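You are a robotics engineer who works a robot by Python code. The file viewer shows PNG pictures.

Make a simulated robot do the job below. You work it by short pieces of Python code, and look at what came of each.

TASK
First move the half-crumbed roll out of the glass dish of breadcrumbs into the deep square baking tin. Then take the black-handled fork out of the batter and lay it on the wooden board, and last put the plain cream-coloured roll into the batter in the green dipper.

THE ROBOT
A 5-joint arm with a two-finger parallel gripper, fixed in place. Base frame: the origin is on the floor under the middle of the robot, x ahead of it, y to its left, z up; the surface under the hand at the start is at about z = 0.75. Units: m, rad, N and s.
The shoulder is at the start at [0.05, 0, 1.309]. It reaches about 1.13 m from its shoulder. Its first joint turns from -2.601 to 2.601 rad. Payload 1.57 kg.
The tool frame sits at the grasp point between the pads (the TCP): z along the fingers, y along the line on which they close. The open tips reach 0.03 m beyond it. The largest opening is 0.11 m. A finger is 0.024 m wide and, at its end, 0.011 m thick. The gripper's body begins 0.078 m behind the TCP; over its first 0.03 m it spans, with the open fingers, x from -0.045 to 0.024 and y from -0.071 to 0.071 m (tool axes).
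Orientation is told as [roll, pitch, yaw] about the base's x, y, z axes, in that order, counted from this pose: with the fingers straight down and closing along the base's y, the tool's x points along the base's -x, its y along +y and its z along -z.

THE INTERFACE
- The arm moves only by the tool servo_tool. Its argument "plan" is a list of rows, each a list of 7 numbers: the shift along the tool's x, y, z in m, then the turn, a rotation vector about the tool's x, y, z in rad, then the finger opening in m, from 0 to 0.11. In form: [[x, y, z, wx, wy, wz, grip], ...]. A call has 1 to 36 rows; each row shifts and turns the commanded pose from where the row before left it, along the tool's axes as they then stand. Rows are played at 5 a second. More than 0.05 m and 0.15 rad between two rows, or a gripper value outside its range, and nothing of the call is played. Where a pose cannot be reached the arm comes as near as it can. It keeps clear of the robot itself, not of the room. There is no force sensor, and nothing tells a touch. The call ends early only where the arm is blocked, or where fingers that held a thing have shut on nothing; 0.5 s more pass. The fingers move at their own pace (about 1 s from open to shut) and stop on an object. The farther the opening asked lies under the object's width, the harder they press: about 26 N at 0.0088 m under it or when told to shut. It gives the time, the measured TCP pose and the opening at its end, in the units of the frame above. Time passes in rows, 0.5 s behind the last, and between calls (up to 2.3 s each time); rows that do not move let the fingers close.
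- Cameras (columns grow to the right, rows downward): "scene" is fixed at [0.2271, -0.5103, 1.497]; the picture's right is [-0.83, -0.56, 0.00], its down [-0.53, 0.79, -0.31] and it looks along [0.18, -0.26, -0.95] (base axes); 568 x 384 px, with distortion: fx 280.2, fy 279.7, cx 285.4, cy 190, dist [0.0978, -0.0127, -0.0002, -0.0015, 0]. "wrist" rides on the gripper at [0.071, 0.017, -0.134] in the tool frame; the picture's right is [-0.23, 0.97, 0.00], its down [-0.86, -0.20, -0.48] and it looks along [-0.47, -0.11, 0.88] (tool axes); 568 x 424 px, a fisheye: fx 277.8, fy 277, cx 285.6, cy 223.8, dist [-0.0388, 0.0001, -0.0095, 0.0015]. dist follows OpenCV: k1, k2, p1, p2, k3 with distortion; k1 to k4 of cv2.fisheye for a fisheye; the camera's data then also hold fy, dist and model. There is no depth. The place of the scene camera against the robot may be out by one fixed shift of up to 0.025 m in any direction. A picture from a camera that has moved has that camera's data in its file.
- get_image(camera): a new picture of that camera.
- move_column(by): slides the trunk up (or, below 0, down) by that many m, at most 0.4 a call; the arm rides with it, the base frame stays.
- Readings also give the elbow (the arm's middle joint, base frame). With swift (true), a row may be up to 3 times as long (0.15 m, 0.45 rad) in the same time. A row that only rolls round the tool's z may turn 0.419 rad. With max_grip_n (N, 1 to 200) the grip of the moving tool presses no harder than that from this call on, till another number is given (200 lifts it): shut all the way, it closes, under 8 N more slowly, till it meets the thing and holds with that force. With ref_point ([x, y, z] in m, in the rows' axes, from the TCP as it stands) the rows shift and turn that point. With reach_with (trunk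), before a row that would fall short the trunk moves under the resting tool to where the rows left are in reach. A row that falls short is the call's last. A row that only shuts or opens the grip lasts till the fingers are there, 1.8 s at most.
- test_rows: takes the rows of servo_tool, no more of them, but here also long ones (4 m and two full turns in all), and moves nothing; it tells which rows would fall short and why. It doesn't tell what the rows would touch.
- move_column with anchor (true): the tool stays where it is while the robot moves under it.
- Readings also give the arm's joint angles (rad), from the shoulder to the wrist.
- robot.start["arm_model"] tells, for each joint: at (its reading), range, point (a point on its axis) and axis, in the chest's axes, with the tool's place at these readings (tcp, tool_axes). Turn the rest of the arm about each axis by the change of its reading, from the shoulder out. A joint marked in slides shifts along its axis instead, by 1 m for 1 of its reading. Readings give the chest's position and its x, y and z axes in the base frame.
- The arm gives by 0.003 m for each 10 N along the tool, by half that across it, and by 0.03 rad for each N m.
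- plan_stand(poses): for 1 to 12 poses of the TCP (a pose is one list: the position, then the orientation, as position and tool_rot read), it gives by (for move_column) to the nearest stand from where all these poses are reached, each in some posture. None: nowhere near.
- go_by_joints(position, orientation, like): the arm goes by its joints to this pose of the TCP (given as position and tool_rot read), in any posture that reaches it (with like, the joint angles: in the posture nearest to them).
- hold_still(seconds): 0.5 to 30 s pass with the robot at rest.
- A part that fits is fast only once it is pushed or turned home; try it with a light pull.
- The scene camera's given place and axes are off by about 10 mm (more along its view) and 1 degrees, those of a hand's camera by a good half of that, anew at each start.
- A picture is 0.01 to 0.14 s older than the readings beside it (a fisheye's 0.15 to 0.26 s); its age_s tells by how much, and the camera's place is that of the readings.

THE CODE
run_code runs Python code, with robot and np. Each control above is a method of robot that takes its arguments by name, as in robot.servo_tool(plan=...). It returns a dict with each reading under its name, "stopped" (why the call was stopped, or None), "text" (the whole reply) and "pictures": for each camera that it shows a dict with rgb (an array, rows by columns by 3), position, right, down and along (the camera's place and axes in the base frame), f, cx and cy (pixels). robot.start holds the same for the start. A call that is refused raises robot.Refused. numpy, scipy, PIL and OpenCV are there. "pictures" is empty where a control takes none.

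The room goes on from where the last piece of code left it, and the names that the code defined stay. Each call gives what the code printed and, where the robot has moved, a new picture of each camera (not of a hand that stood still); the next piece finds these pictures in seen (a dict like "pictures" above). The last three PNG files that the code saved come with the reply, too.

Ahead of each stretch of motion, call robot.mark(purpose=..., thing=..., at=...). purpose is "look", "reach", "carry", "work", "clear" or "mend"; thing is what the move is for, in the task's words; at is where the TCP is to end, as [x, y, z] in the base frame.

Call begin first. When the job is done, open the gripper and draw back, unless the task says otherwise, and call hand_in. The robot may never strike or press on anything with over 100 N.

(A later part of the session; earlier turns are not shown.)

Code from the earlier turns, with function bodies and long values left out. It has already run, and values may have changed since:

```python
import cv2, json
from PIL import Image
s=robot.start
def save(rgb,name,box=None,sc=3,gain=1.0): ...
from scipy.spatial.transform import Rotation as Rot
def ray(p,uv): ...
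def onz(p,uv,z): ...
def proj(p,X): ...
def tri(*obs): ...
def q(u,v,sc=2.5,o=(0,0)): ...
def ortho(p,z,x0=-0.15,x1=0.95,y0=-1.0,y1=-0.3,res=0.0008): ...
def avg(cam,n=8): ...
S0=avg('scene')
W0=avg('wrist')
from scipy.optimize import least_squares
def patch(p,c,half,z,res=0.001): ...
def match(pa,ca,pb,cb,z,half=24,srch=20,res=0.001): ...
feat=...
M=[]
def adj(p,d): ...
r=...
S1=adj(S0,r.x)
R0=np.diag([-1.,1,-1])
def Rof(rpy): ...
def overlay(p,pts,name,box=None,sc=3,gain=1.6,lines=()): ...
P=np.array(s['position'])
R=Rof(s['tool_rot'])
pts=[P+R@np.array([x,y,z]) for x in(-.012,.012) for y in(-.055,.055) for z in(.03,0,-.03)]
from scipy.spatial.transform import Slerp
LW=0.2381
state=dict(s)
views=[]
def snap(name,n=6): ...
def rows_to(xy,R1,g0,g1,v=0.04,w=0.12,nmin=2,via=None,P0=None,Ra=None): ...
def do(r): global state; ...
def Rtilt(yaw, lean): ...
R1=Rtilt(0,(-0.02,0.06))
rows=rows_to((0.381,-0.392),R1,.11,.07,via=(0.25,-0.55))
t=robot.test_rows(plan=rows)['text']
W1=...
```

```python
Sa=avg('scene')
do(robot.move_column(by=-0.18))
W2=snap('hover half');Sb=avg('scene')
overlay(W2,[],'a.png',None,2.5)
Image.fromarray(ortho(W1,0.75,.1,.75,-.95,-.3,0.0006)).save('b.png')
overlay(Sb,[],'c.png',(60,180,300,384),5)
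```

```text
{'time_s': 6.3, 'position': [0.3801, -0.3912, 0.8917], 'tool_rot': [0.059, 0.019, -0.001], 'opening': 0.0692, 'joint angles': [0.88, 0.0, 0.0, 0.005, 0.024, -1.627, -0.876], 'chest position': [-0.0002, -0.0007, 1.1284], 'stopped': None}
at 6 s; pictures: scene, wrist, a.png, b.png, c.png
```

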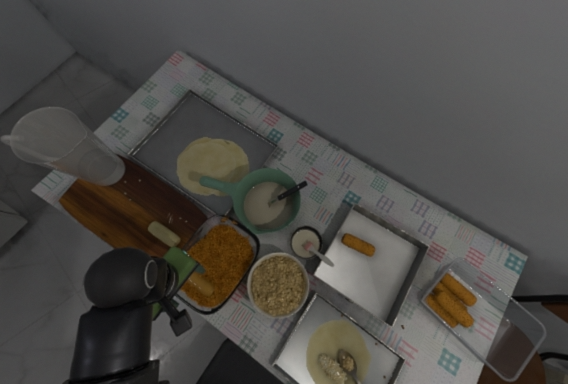

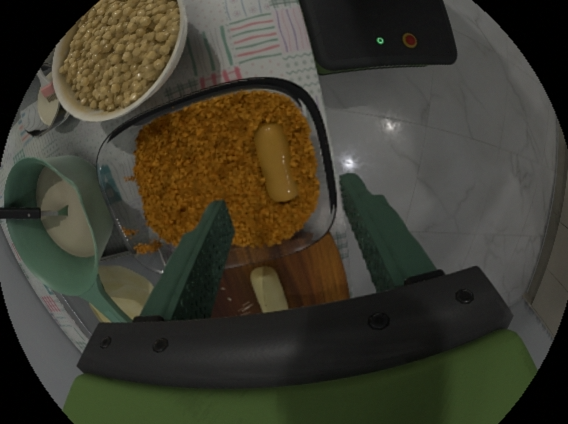

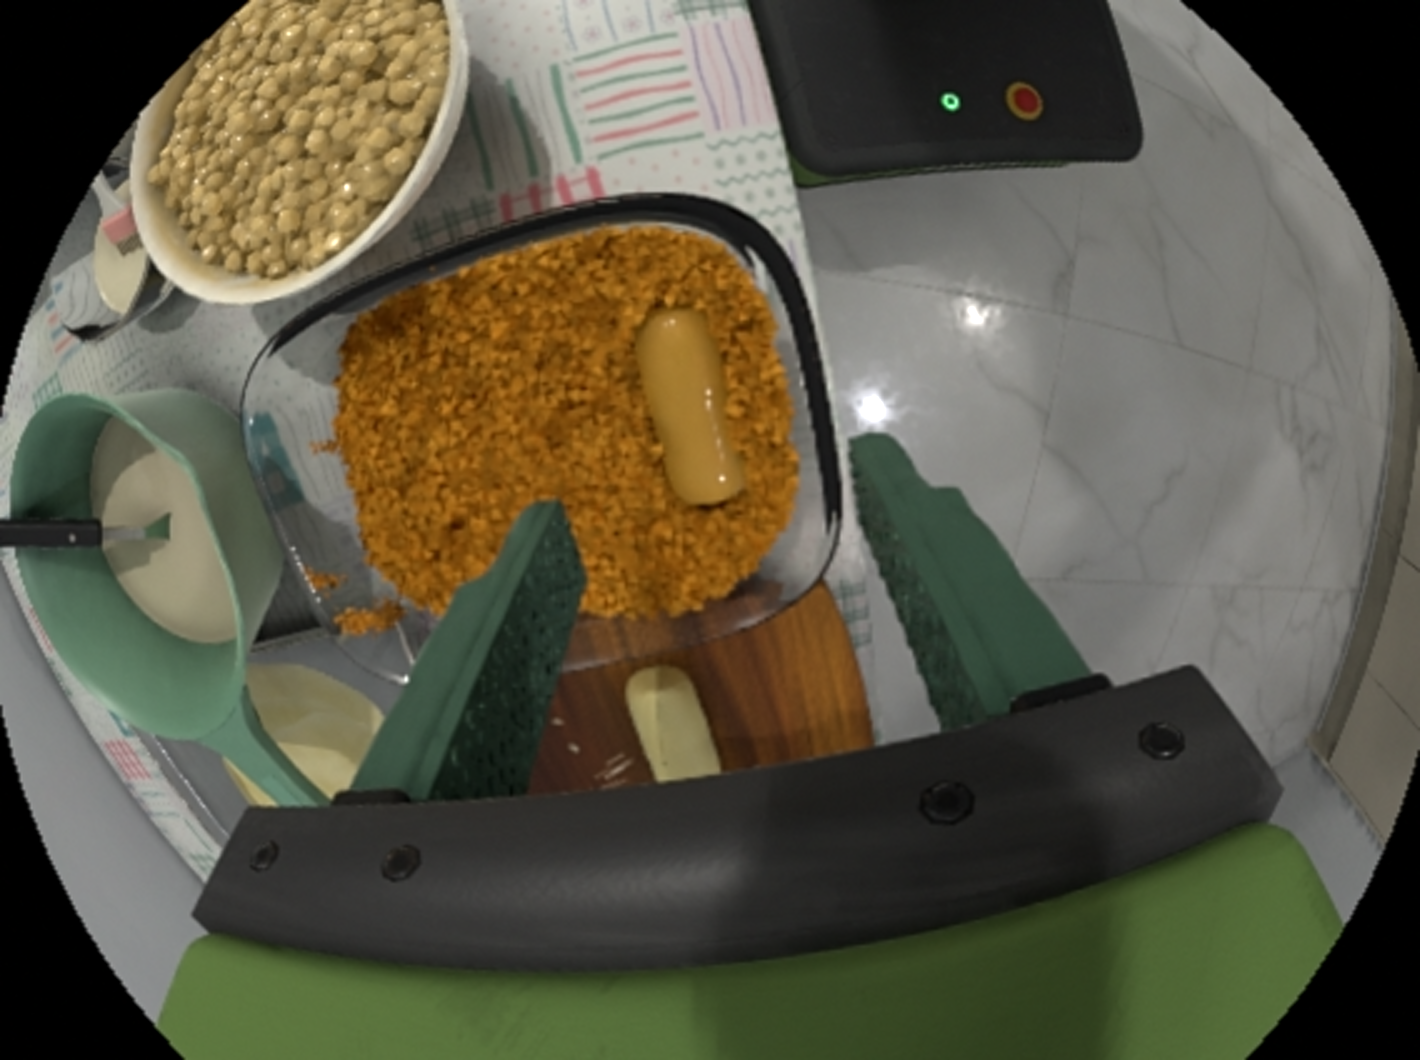

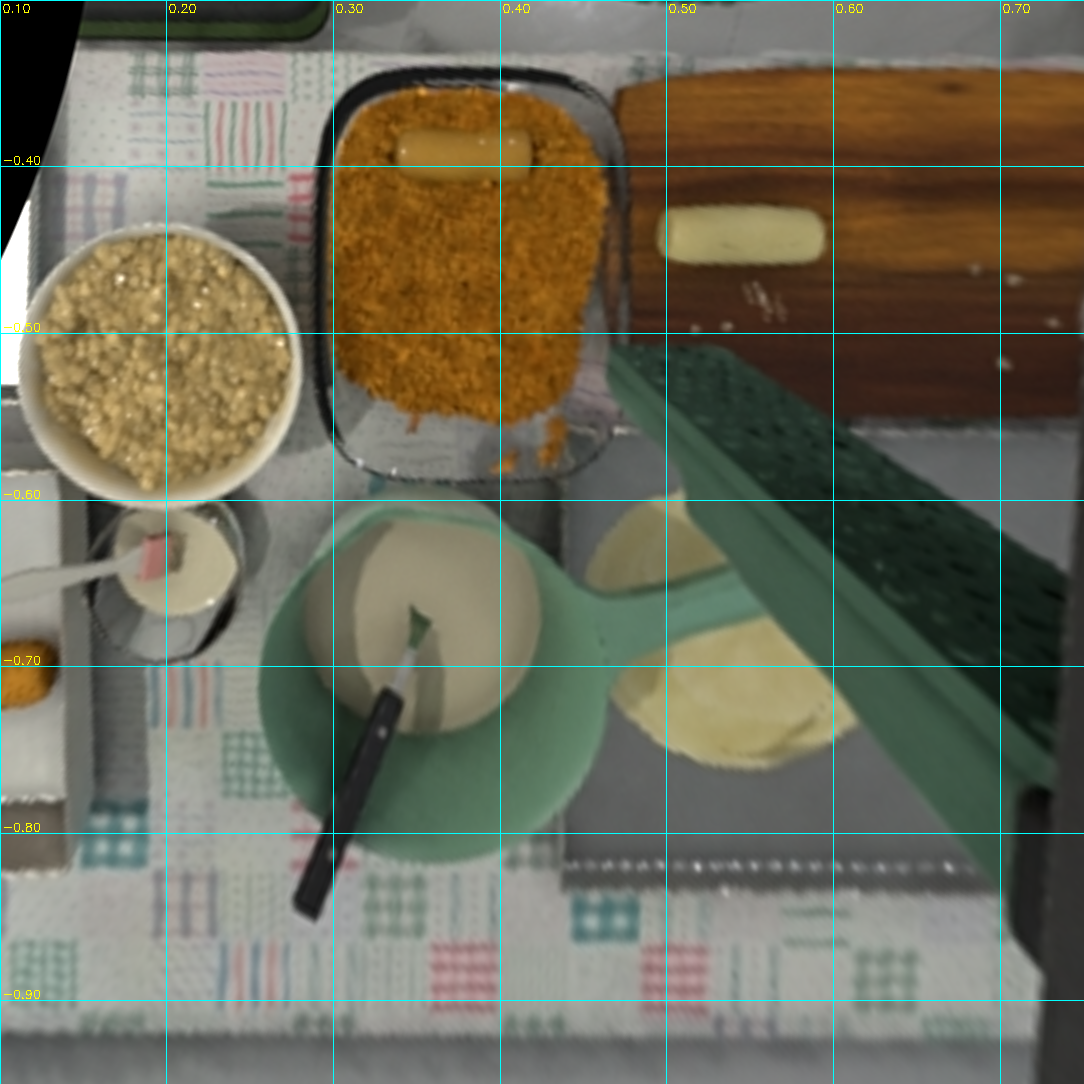

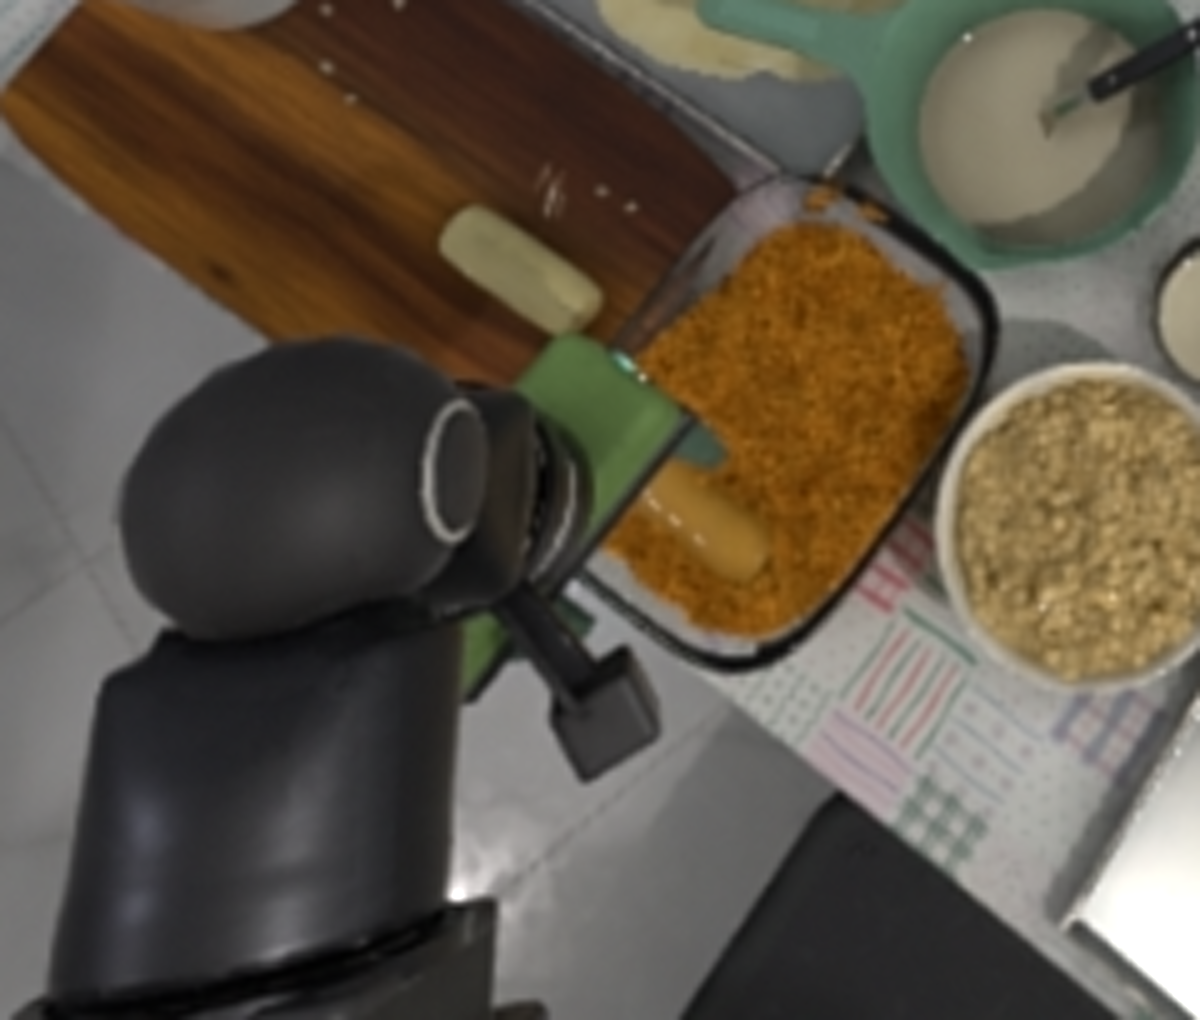

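```python
Sa['name']='S'
# nominal hand-eye from pictures
for p in views:
    print(p['name'],p['R'].T@(p['position']-p['P']),(p['R'].T@np.stack([p['right'],p['down'],p['along']],1)).T.round(4).tolist())
tHE=np.mean([p['R'].T@(p['position']-p['P']) for p in views],0)
RHE=Rot.from_matrix([p['R'].T@np.stack([p['right'],p['down'],p['along']],1) for p in views]).mean().as_matrix()
overlay(W1,[],'a.png',(40,110,200,240),8)
overlay(W2,[],'b.png',(190,100,390,260),7,2.2)
overlay(W0,[],'c.png',(160,150,410,320),5.5,2.2)
```

```text
start [ 0.07268216  0.01787269 -0.1341    ] [[-0.2281, 0.9737, -0.0006], [-0.8548, -0.2007, -0.4786], [-0.4661, -0.1087, 0.878]]
over half [ 0.07097455  0.01662412 -0.13234037] [[-0.2247, 0.9745, -0.0001], [-0.856, -0.1975, -0.4779], [-0.4657, -0.1072, 0.8785]]
hover half [ 0.07065582  0.01678131 -0.13262294] [[-0.2297, 0.9733, 0.0001], [-0.8534, -0.2013, -0.4808], [-0.468, -0.1105, 0.8768]]
at 6 s; pictures: a.png, b.png, c.png
```

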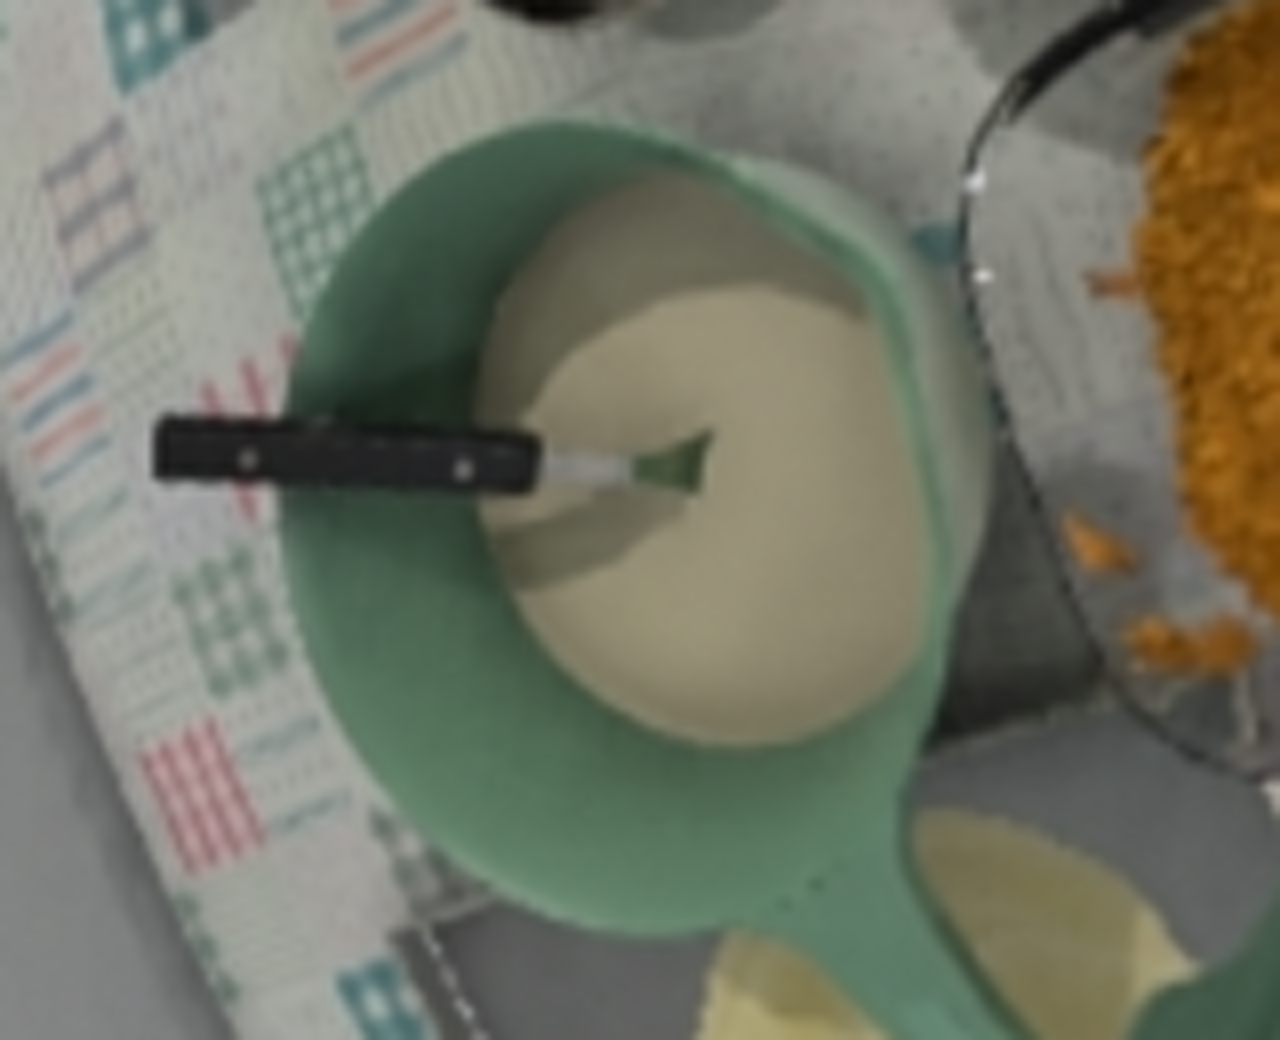

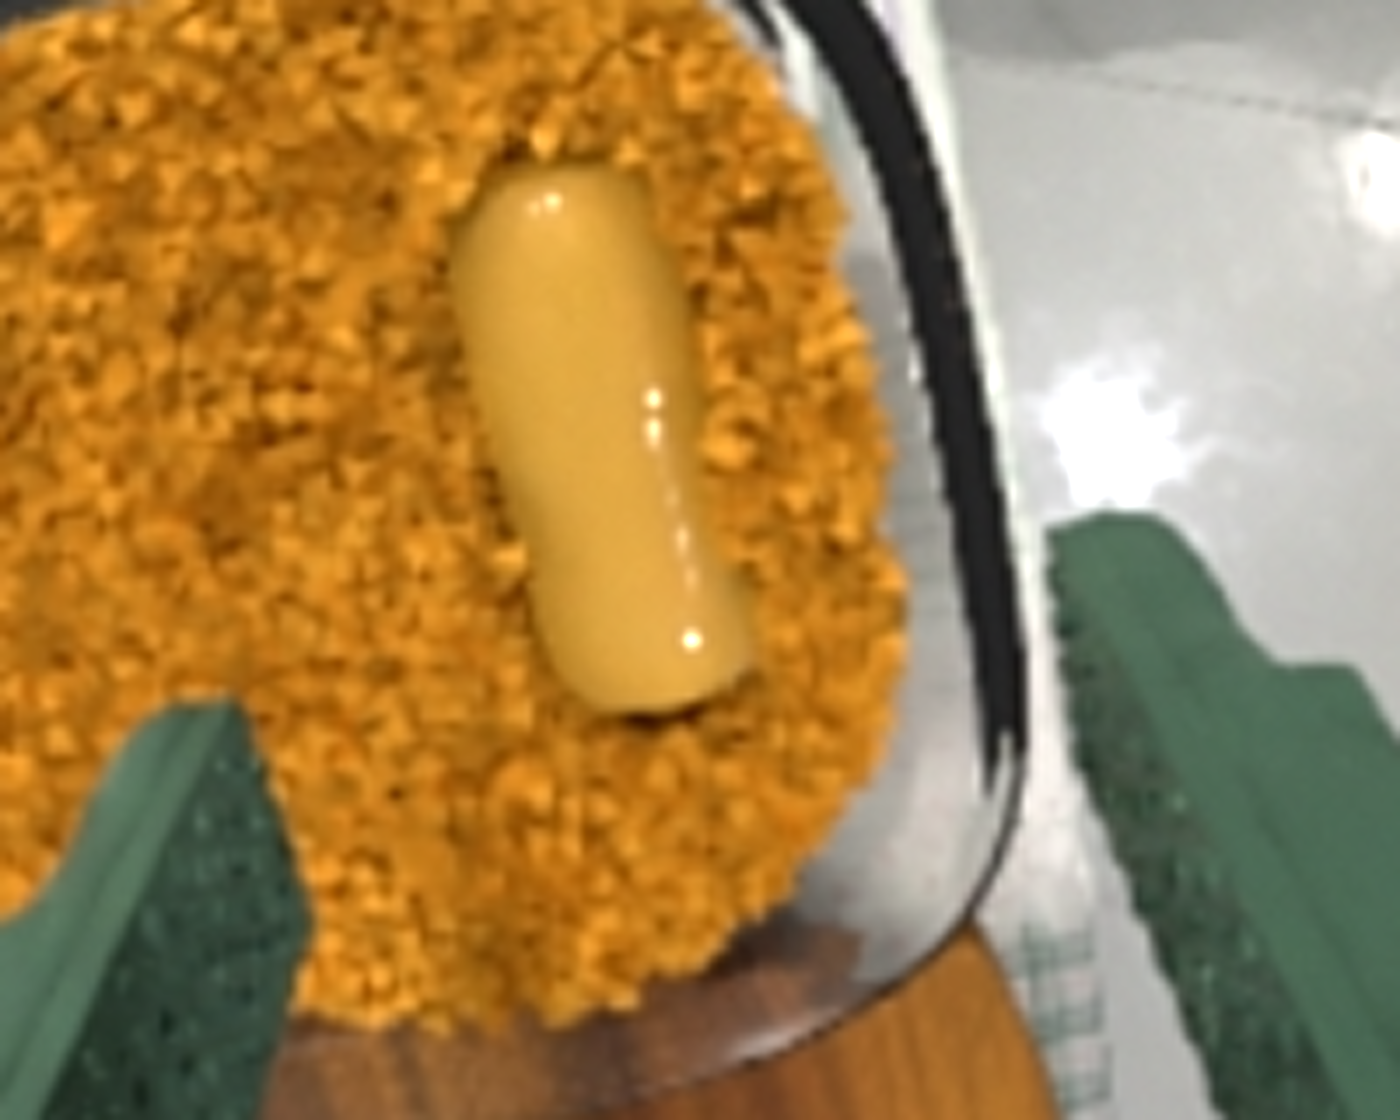

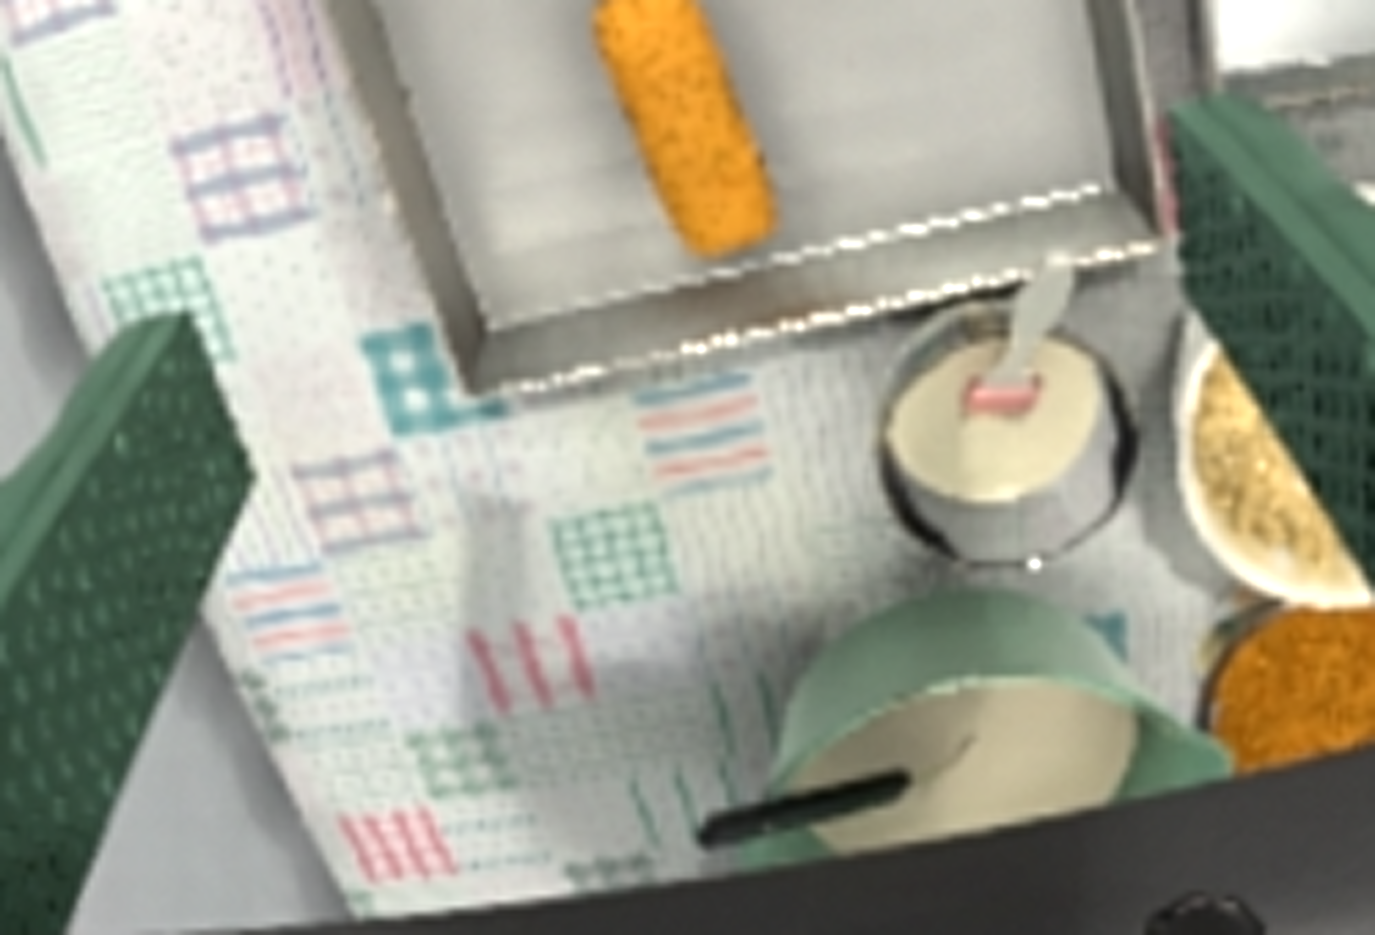

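```python
for p in (W1,W2): print(p['position'],p['right'],p['along'])
def Rc(p): return np.stack([p['right'],p['down'],p['along']],1)
def adjc(p,d):
    R=Rc(p);return adj(p,np.r_[R@d[:3],R@d[3:]])
cal={'he':np.zeros(6),'S':r.x.copy() if hasattr(r,'x') else np.zeros(6),'zt':.75,'v':{}}
def cam(p,c=None):
    c=c or cal
    if p['model']!='fisheye': return adj(p,c['S'])
    return adjc(p,c['he']+c['v'].get(p.get('name'),np.zeros(6)))
def vis(p,X):
    u=proj(cam(p),X)[0]
    return 8<u[0]<p['rgb'].shape[1]-8 and 8<u[1]<(300 if p['model']=='fisheye' else 376)
TF=[(0.198,-0.352),(0.247,-0.355),(0.247,-0.383),(0.245,-0.41),(0.21,-0.717),(0.245,-0.755),(0.172,-0.805),(0.212,-0.842),(0.127,-0.885),(0.253,-0.885),(0.38,-0.885),(0.505,-0.887),(0.463,-0.86),(0.632,-0.89),(0.157,-0.42),(0.335,-0.85),(0.295,-0.8),(0.09,-0.84),(0.0,-0.88),(-0.035,-0.84),(-0.078,-0.798),(-0.11,-0.553),(-0.08,-0.625),(-0.163,-0.84),(0.2,-0.39)]
def gather(srch=14,th=.8,vs=None):
    pts=[]
    for f in TF:
        X=np.array([*f,cal['zt']]);o={'S':proj(cam(Sa),X)[0]}
        for p in (vs or views):
            if not vis(p,X): continue
            Y,sc=match(cam(Sa),X,cam(p),X,cal['zt'],half=20,srch=srch)
            if sc>th: o[p['name']]=proj(cam(p),Y)[0]
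        if len(o)>1: pts.append({'X':X,'o':o,'tab':True})
    return pts
def BA(pts,extra=None):
    V={p['name']:p for p in views};V['S']=Sa;names=[p['name'] for p in views]
    def unpack(x):
        c={'he':x[:6],'S':x[6:12],'zt':x[12],'v':{n:x[13+6*i:19+6*i] for i,n in enumerate(names)}}
        X=x[13+6*len(names):].reshape(-1,3).copy()
        return c,X
    tab=np.array([p['tab'] for p in pts])
    idx={n:[i for i,p in enumerate(pts) if n in p['o']] for n in V}
    U={n:np.array([pts[i]['o'][n] for i in idx[n]]) for n in V}
    def f(x):
        c,X=unpack(x);res=[]
        for n in V:
            if idx[n]:
                e=((proj(cam(V[n],c),X[idx[n]])-U[n])/.3).ravel()
                res.append(e/(1+(e/2)**2)**.25)
        res+=[(X[tab,2]-c['zt'])/.0002,c['he'][:3]/.005,c['he'][3:]/.008,c['S'][:3]/.018,c['S'][3:]/.014,[(c['zt']-.75)/.006]]
        for n in names: res+=[c['v'][n][:3]/.0006,c['v'][n][3:]/.0015]
        if extra: res.append(extra(c))
        return np.concatenate(res)
    x0=np.r_[cal['he'],cal['S'],cal['zt'],np.concatenate([cal['v'].get(n,np.zeros(6)) for n in names]),np.concatenate([p['X'] for p in pts])]
    r=least_squares(f,x0,x_scale=.001,diff_step=None,max_nfev=40)
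    c,X=unpack(r.x);sd=np.sqrt(np.diag(np.linalg.inv(r.jac.T@r.jac)))
    cal.update(c)
    for p,x in zip(pts,X): p['X']=x
    print('he',c['he'].round(4),sd[:6].round(4),'\nS',c['S'].round(4),sd[6:12].round(4),'zt',round(c['zt'],4),sd[12].round(4))
    for n in V:
        if idx[n]: print(n,len(idx[n]),np.sqrt(np.mean((proj(cam(V[n]),X[idx[n]])-U[n])**2)).round(2),cal['v'].get(n,np.zeros(1)).round(4))
pts=gather(20);BA(pts)
pts=gather(6,.75);BA(pts)
for p in pts: print(p['X'].round(3),list(p['o']))
overlay(W2,[],'a.png',(0,150,130,300),8,2)
overlay(Sa,[],'b.png',(220,160,320,240),12,2)
```

```text
[ 0.3109 -0.3823  1.2055] [0.2295 0.9719 0.053 ] [ 0.4513 -0.0579 -0.8906]
[ 0.312  -0.3822  1.0264] [0.2317 0.9714 0.0529] [ 0.4511 -0.0591 -0.8905]
he [ 0.0007 -0.0012  0.0041 -0.0054 -0.0015 -0.0073] [0.0048 0.0046 0.004  0.0031 0.003  0.0032] 
S [-0.0146 -0.0026  0.0174  0.0047  0.0096 -0.005 ] [0.0056 0.0064 0.0042 0.0057 0.004  0.0027] zt 0.7542 0.0039
start 10 0.03 [-0.     -0.0001  0.0001  0.0002  0.      0.0003]
over half 13 0.53 [ 0.0001  0.0006  0.0002 -0.0014 -0.     -0.0003]
hover half 2 4.88 [-0.0001 -0.0005 -0.0003  0.001  -0.0001 -0.0002]
S 21 0.26 [0.]
he [ 0.0006 -0.0012  0.004  -0.0038 -0.0002 -0.0064] [0.0048 0.0046 0.004  0.0029 0.0022 0.0027] 
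S [-0.0146 -0.002   0.0165  0.0048  0.0108 -0.0049] [0.0054 0.0061 0.004  0.0054 0.0037 0.0026] zt 0.754 0.0039
start 12 0.06 [-0.     -0.0001  0.0001  0.0004  0.0002  0.0001]
over half 14 0.1 [-0.0001  0.0004  0.0003 -0.0013 -0.0004 -0.0004]
hover half 2 0.16 [ 0.0001 -0.0003 -0.0003  0.0008  0.0002  0.0001]
S 22 0.09 [0.]
[ 0.197 -0.351  0.754] ['S', 'start', 'over half']
[ 0.246 -0.355  0.754] ['S', 'over half', 'hover half']
[ 0.246 -0.382  0.754] ['S', 'over half', 'hover half']
[ 0.21  -0.717  0.754] ['S', 'over half']
[ 0.244 -0.754  0.754] ['S', 'start']
[ 0.171 -0.804  0.754] ['S', 'start', 'over half']
[ 0.211 -0.841  0.754] ['S', 'start', 'over half']
[ 0.126 -0.884  0.754] ['S', 'over half']
[ 0.252 -0.884  0.754] ['S', 'over half']
[ 0.379 -0.884  0.754] ['S', 'over half']
[ 0.504 -0.886  0.754] ['S', 'over half']
[ 0.462 -0.859  0.754] ['S', 'over half']
[ 0.63  -0.889  0.754] ['S', 'over half']
[ 0.334 -0.849  0.754] ['S', 'start', 'over half']
[ 0.294 -0.799  0.754] ['S', 'start']
[ 0.089 -0.839  0.754] ['S', 'start']
[-0.001 -0.879  0.754] ['S', 'start']
[-0.036 -0.839  0.754] ['S', 'start']
[-0.079 -0.797  0.754] ['S', 'start']
[-0.111 -0.552  0.754] ['S', 'start']
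[-0.164 -0.839  0.754] ['S', 'start']
[ 0.199 -0.39   0.754] ['S', 'over half']
at 6 s; pictures: a.png, b.png
```

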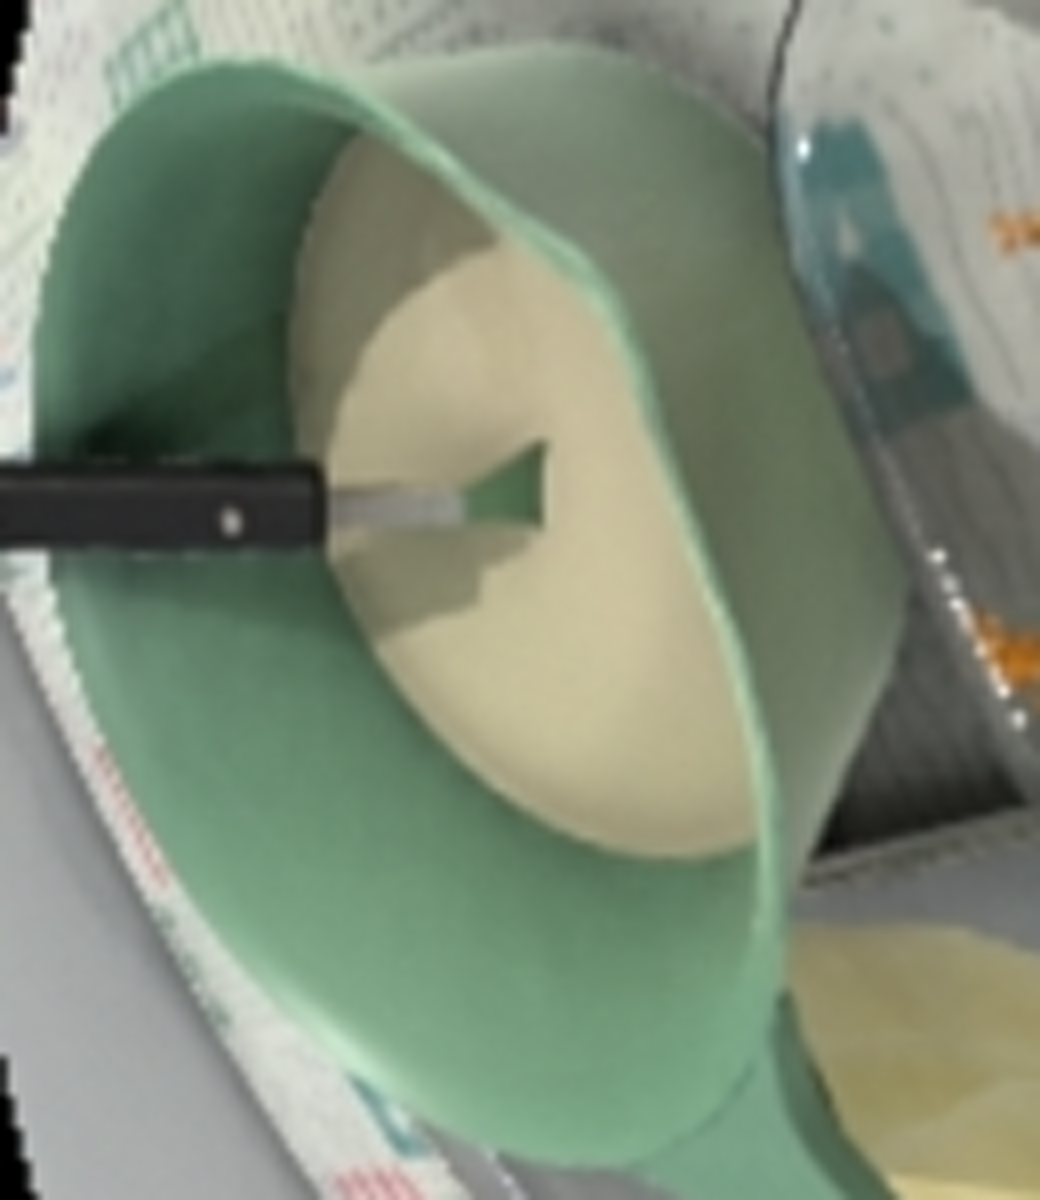

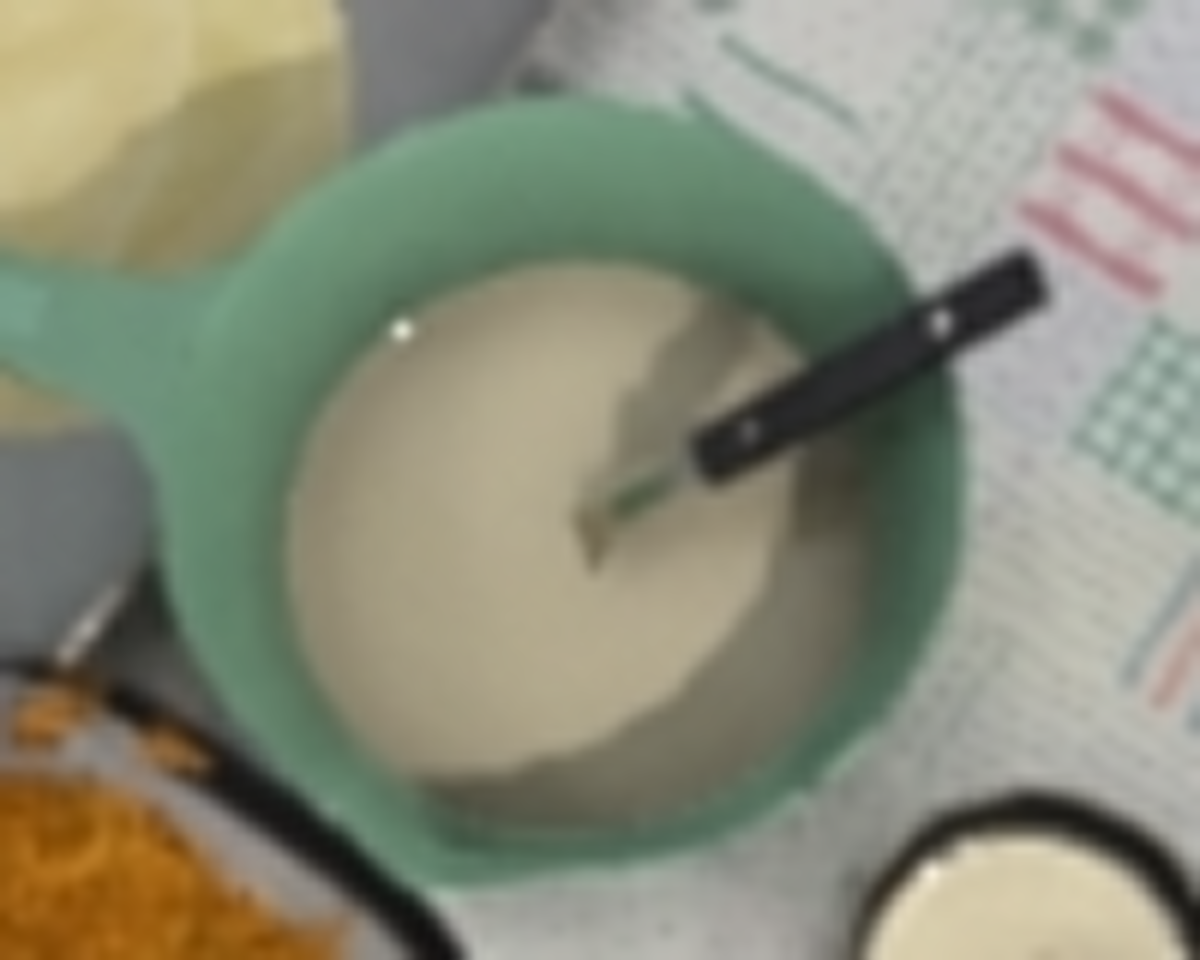

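```python
def toolcam(he=None):
    he=cal['he'] if he is None else he
    p=dict(W0);p['position']=np.array([.071,.017,-.134])*.5+tHE*.5;p['right'],p['down'],p['along']=RHE.T
    return adjc(p,he)
tips=[('L f',.11,q(188,312,5.5,(160,150))),('L b',.11,q(254,475,5.5,(160,150))),('R f',.11,q(1170,108,5.5,(160,150))),('R b',.11,q(1188,290,5.5,(160,150))),
('L f',.0692,q(238,698,7,(190,100))),('L b',.0692,q(314,918,7,(190,100))),('R f',.0692,q(1047,528,7,(190,100)))]
for n,g,uv in tips: print(n,g/2,onz(toolcam(),uv,.03).round(4),onz(toolcam(),uv,.02).round(4))
def depth(pa,pb,xy,zs,half=10):
    out=[]
    for z in zs:
        A=patch(cam(pa),xy,half+10,z)[10:-10,10:-10];B=patch(cam(pb),xy,half+10,z)[10:-10,10:-10]
        out.append(cv2.matchTemplate(A,B,cv2.TM_CCOEFF_NORMED)[0,0])
    i=np.argmax(out);return round(float(zs[i]),3),round(float(out[i]),2)
zs=np.arange(.745,.82,.001)
for xy in [(.34,-.45),(.38,-.45),(.42,-.45),(.38,-.42),(.36,-.5),(.32,-.39),(.43,-.40),(.375,-.365)]:
    print(xy,depth(W1,W2,xy,zs),depth(Sa,W2,xy,zs),depth(Sa,W1,xy,zs))
ims=[ortho(cam(p),.78,.27,.48,-.47,-.32,.0003) for p in (Sa,W1,W2)]
Image.fromarray(np.vstack(ims)).save('a.png')
```

```text
L f 0.055 [ 0.011  -0.0588  0.03  ] [ 0.0147 -0.054   0.02  ]
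L b 0.055 [-0.0125 -0.0588  0.03  ] [-0.0073 -0.054   0.02  ]
R f 0.055 [0.0106 0.0585 0.03  ] [0.0143 0.0559 0.02  ]
R b 0.055 [-0.0126  0.0585  0.03  ] [-0.0074  0.0559  0.02  ]
L f 0.0346 [ 0.0109 -0.0372  0.03  ] [ 0.0146 -0.0337  0.02  ]
L b 0.0346 [-0.0129 -0.0373  0.03  ] [-0.0077 -0.0339  0.02  ]
R f 0.0346 [0.0108 0.037  0.03  ] [0.0145 0.0358 0.02  ]
(0.34, -0.45) (0.77, 0.66) (0.778, 0.34) (0.779, 0.6)
(0.38, -0.45) (0.771, 0.67) (0.779, 0.46) (0.784, 0.63)
(0.42, -0.45) (0.768, 0.13) (0.754, 0.15) (0.788, 0.37)
(0.38, -0.42) (0.76, 0.72) (0.75, 0.52) (0.787, 0.64)
(0.36, -0.5) (0.777, 0.44) (0.815, 0.44) (0.777, 0.4)
(0.32, -0.39) (0.777, 0.84) (0.792, 0.68) (0.794, 0.82)
(0.43, -0.4) (0.763, 0.82) (0.759, 0.62) (0.765, 0.59)
(0.375, -0.365) (0.814, 0.74) (0.793, 0.86) (0.789, 0.75)
at 6 s; pictures: a.png
```

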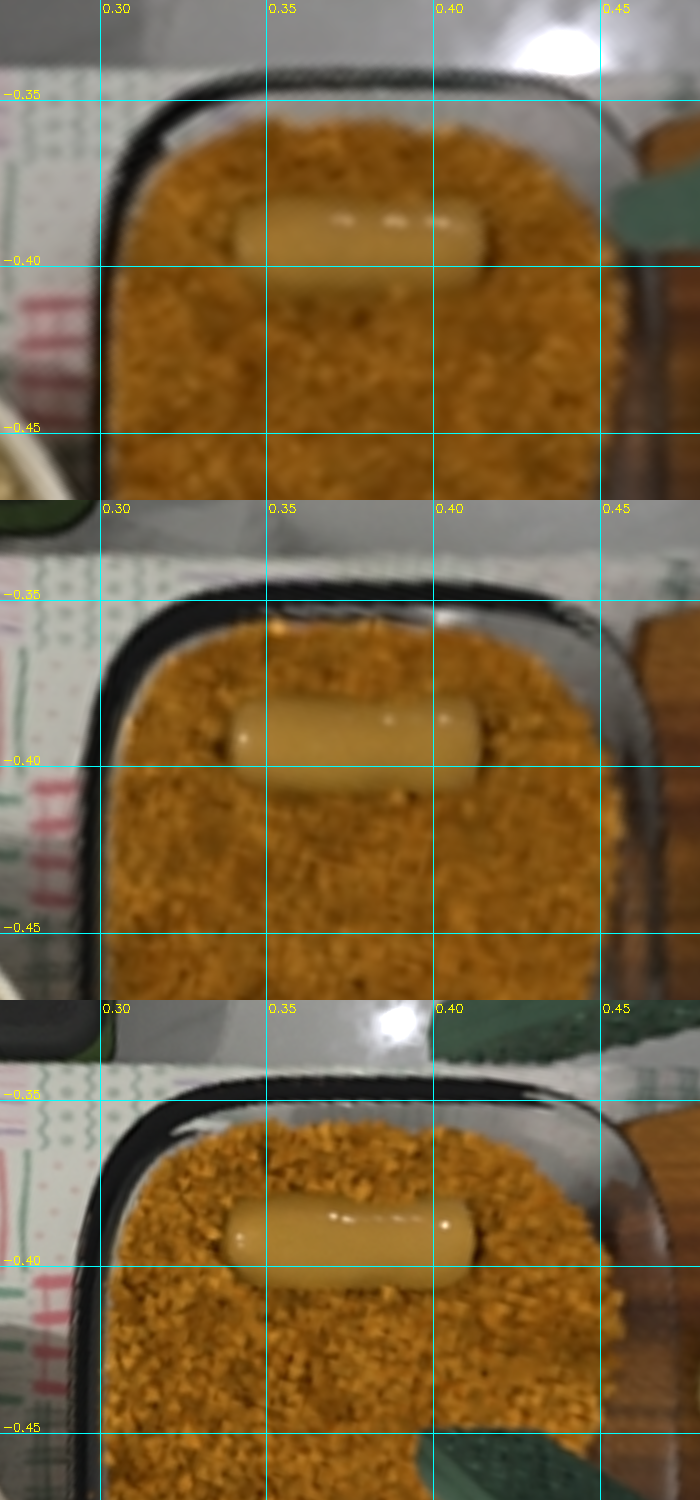

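```python
tipX=np.array([[.011 if n[2]=='f' else -.011,(-1 if n[0]=='L' else 1)*g/2,.03] for n,g,uv in tips]);tipU=np.array([t[2] for t in tips])
def extra(c): return ((proj(toolcam(c['he']),tipX)-tipU)/1.0).ravel()
man={'riv1':{'S':q(941,321,12,(220,160)),'over half':q(249,459,8,(40,110))},
'riv2':{'S':q(751,430,12,(220,160)),'over half':q(464,469,8,(40,110)),'hover half':q(232,521,8,(0,150))},
'nk1':{'S':q(595,574,12,(220,160)),'over half':q(714,427,8,(40,110)),'hover half':q(548,439,8,(0,150))},
'nk2':{'over half':q(699,494,8,(40,110)),'hover half':q(543,529,8,(0,150))},
'end':{'S':q(1036,273,12,(220,160)),'over half':q(156,447,8,(40,110)),'start':q(700,835,5.5,(160,150))}}
VV=lambda n: Sa if n=='S' else [p for p in views if p['name']==n][0]
mp=[{'X':tri(*[(cam(VV(n)),u) for n,u in o.items()])[0],'o':o,'tab':False,'n':k} for k,o in man.items()]
BA(pts+mp[:4],extra)
for k,o in man.items(): print(k,tri(*[(cam(VV(n)),u) for n,u in o.items()]))
print((proj(toolcam(),tipX)-tipU).round(1))
def fingers(P,R,g):
    L=[]
    for sg in(-1,1):
        y0=sg*g/2;y1=sg*(g/2+.011)
        L.append([P+R@np.array(a) for a in [(.012,y0,-.03),(.011,y0,.03),(-.011,y0,.03),(-.012,y0,-.03)]])
        L.append([P+R@np.array(a) for a in [(.011,y0,.03),(.011,y1,.03),(-.011,y1,.03),(-.011,y0,.03)]])
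    return L
overlay(cam(S0),[],'a.png',(390,190,510,320),8,2.2,fingers(W0['P'],W0['R'],.11))
overlay(cam(Sa),[],'b.png',(90,230,210,350),8,2.2,fingers(W1['P'],W1['R'],.0692))
for xy in [(.34,-.45),(.38,-.45),(.38,-.43),(.36,-.48),(.33,-.42),(.435,-.41)]:
    print(xy,depth(W1,W2,xy,zs,15),depth(Sa,W2,xy,zs,15),depth(Sa,W1,xy,zs,15))
ims=[np.hstack([ortho(cam(p),z,.28,.48,-.44,-.32,.0003) for z in(.77,.80)]) for p in (Sa,W1,W2)]
Image.fromarray(np.vstack(ims)).save('c.png')
```

```text
he [ 0.0006 -0.0025  0.0141 -0.0023 -0.0003 -0.0083] [0.0004 0.0005 0.0008 0.0027 0.002  0.0023] 
S [-0.0109 -0.0054  0.0074  0.008   0.0121 -0.0039] [0.0026 0.0039 0.0016 0.005  0.0036 0.0023] zt 0.7438 0.0015
start 12 0.07 [-0.0001 -0.0002  0.      0.0005  0.0002  0.0004]
over half 18 0.12 [-0.0001  0.0002  0.0006 -0.0013 -0.0005  0.0004]
hover half 5 0.14 [ 0.0003  0.0001 -0.0007  0.0006  0.0003 -0.0012]
S 25 0.09 [0.]
riv1 (array([ 0.3097, -0.7167,  0.8401]), [0.0001, 0.0001])
riv2 (array([ 0.3338, -0.682 ,  0.8113]), [0.0002, 0.0005, 0.0004])
nk1 (array([ 0.351 , -0.6445,  0.7685]), [0.0002, 0.0001, 0.0001])
nk2 (array([ 0.3634, -0.6539,  0.7694]), [0.0001, 0.0001])
end (array([ 0.2976, -0.7323,  0.853 ]), [0.0003, 0.001, 0.0011])
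[[ 0.2  0.1]
 [ 0.1  0. ]
 [-0.1 -0.1]
 [-0.1  0.2]
 [ 0.3 -0. ]
 [ 0.3 -0.5]
 [-0.5  0.2]]
(0.34, -0.45) (0.766, 0.8) (0.768, 0.46) (0.77, 0.57)
(0.38, -0.45) (0.764, 0.61) (0.769, 0.45) (0.772, 0.52)
(0.38, -0.43) (0.765, 0.6) (0.771, 0.3) (0.774, 0.46)
(0.36, -0.48) (0.767, 0.53) (0.769, 0.36) (0.768, 0.57)
(0.33, -0.42) (0.756, 0.64) (0.771, 0.49) (0.773, 0.73)
(0.435, -0.41) (0.76, 0.67) (0.759, 0.51) (0.819, 0.56)
at 6 s; pictures: a.png, b.png, c.png
```

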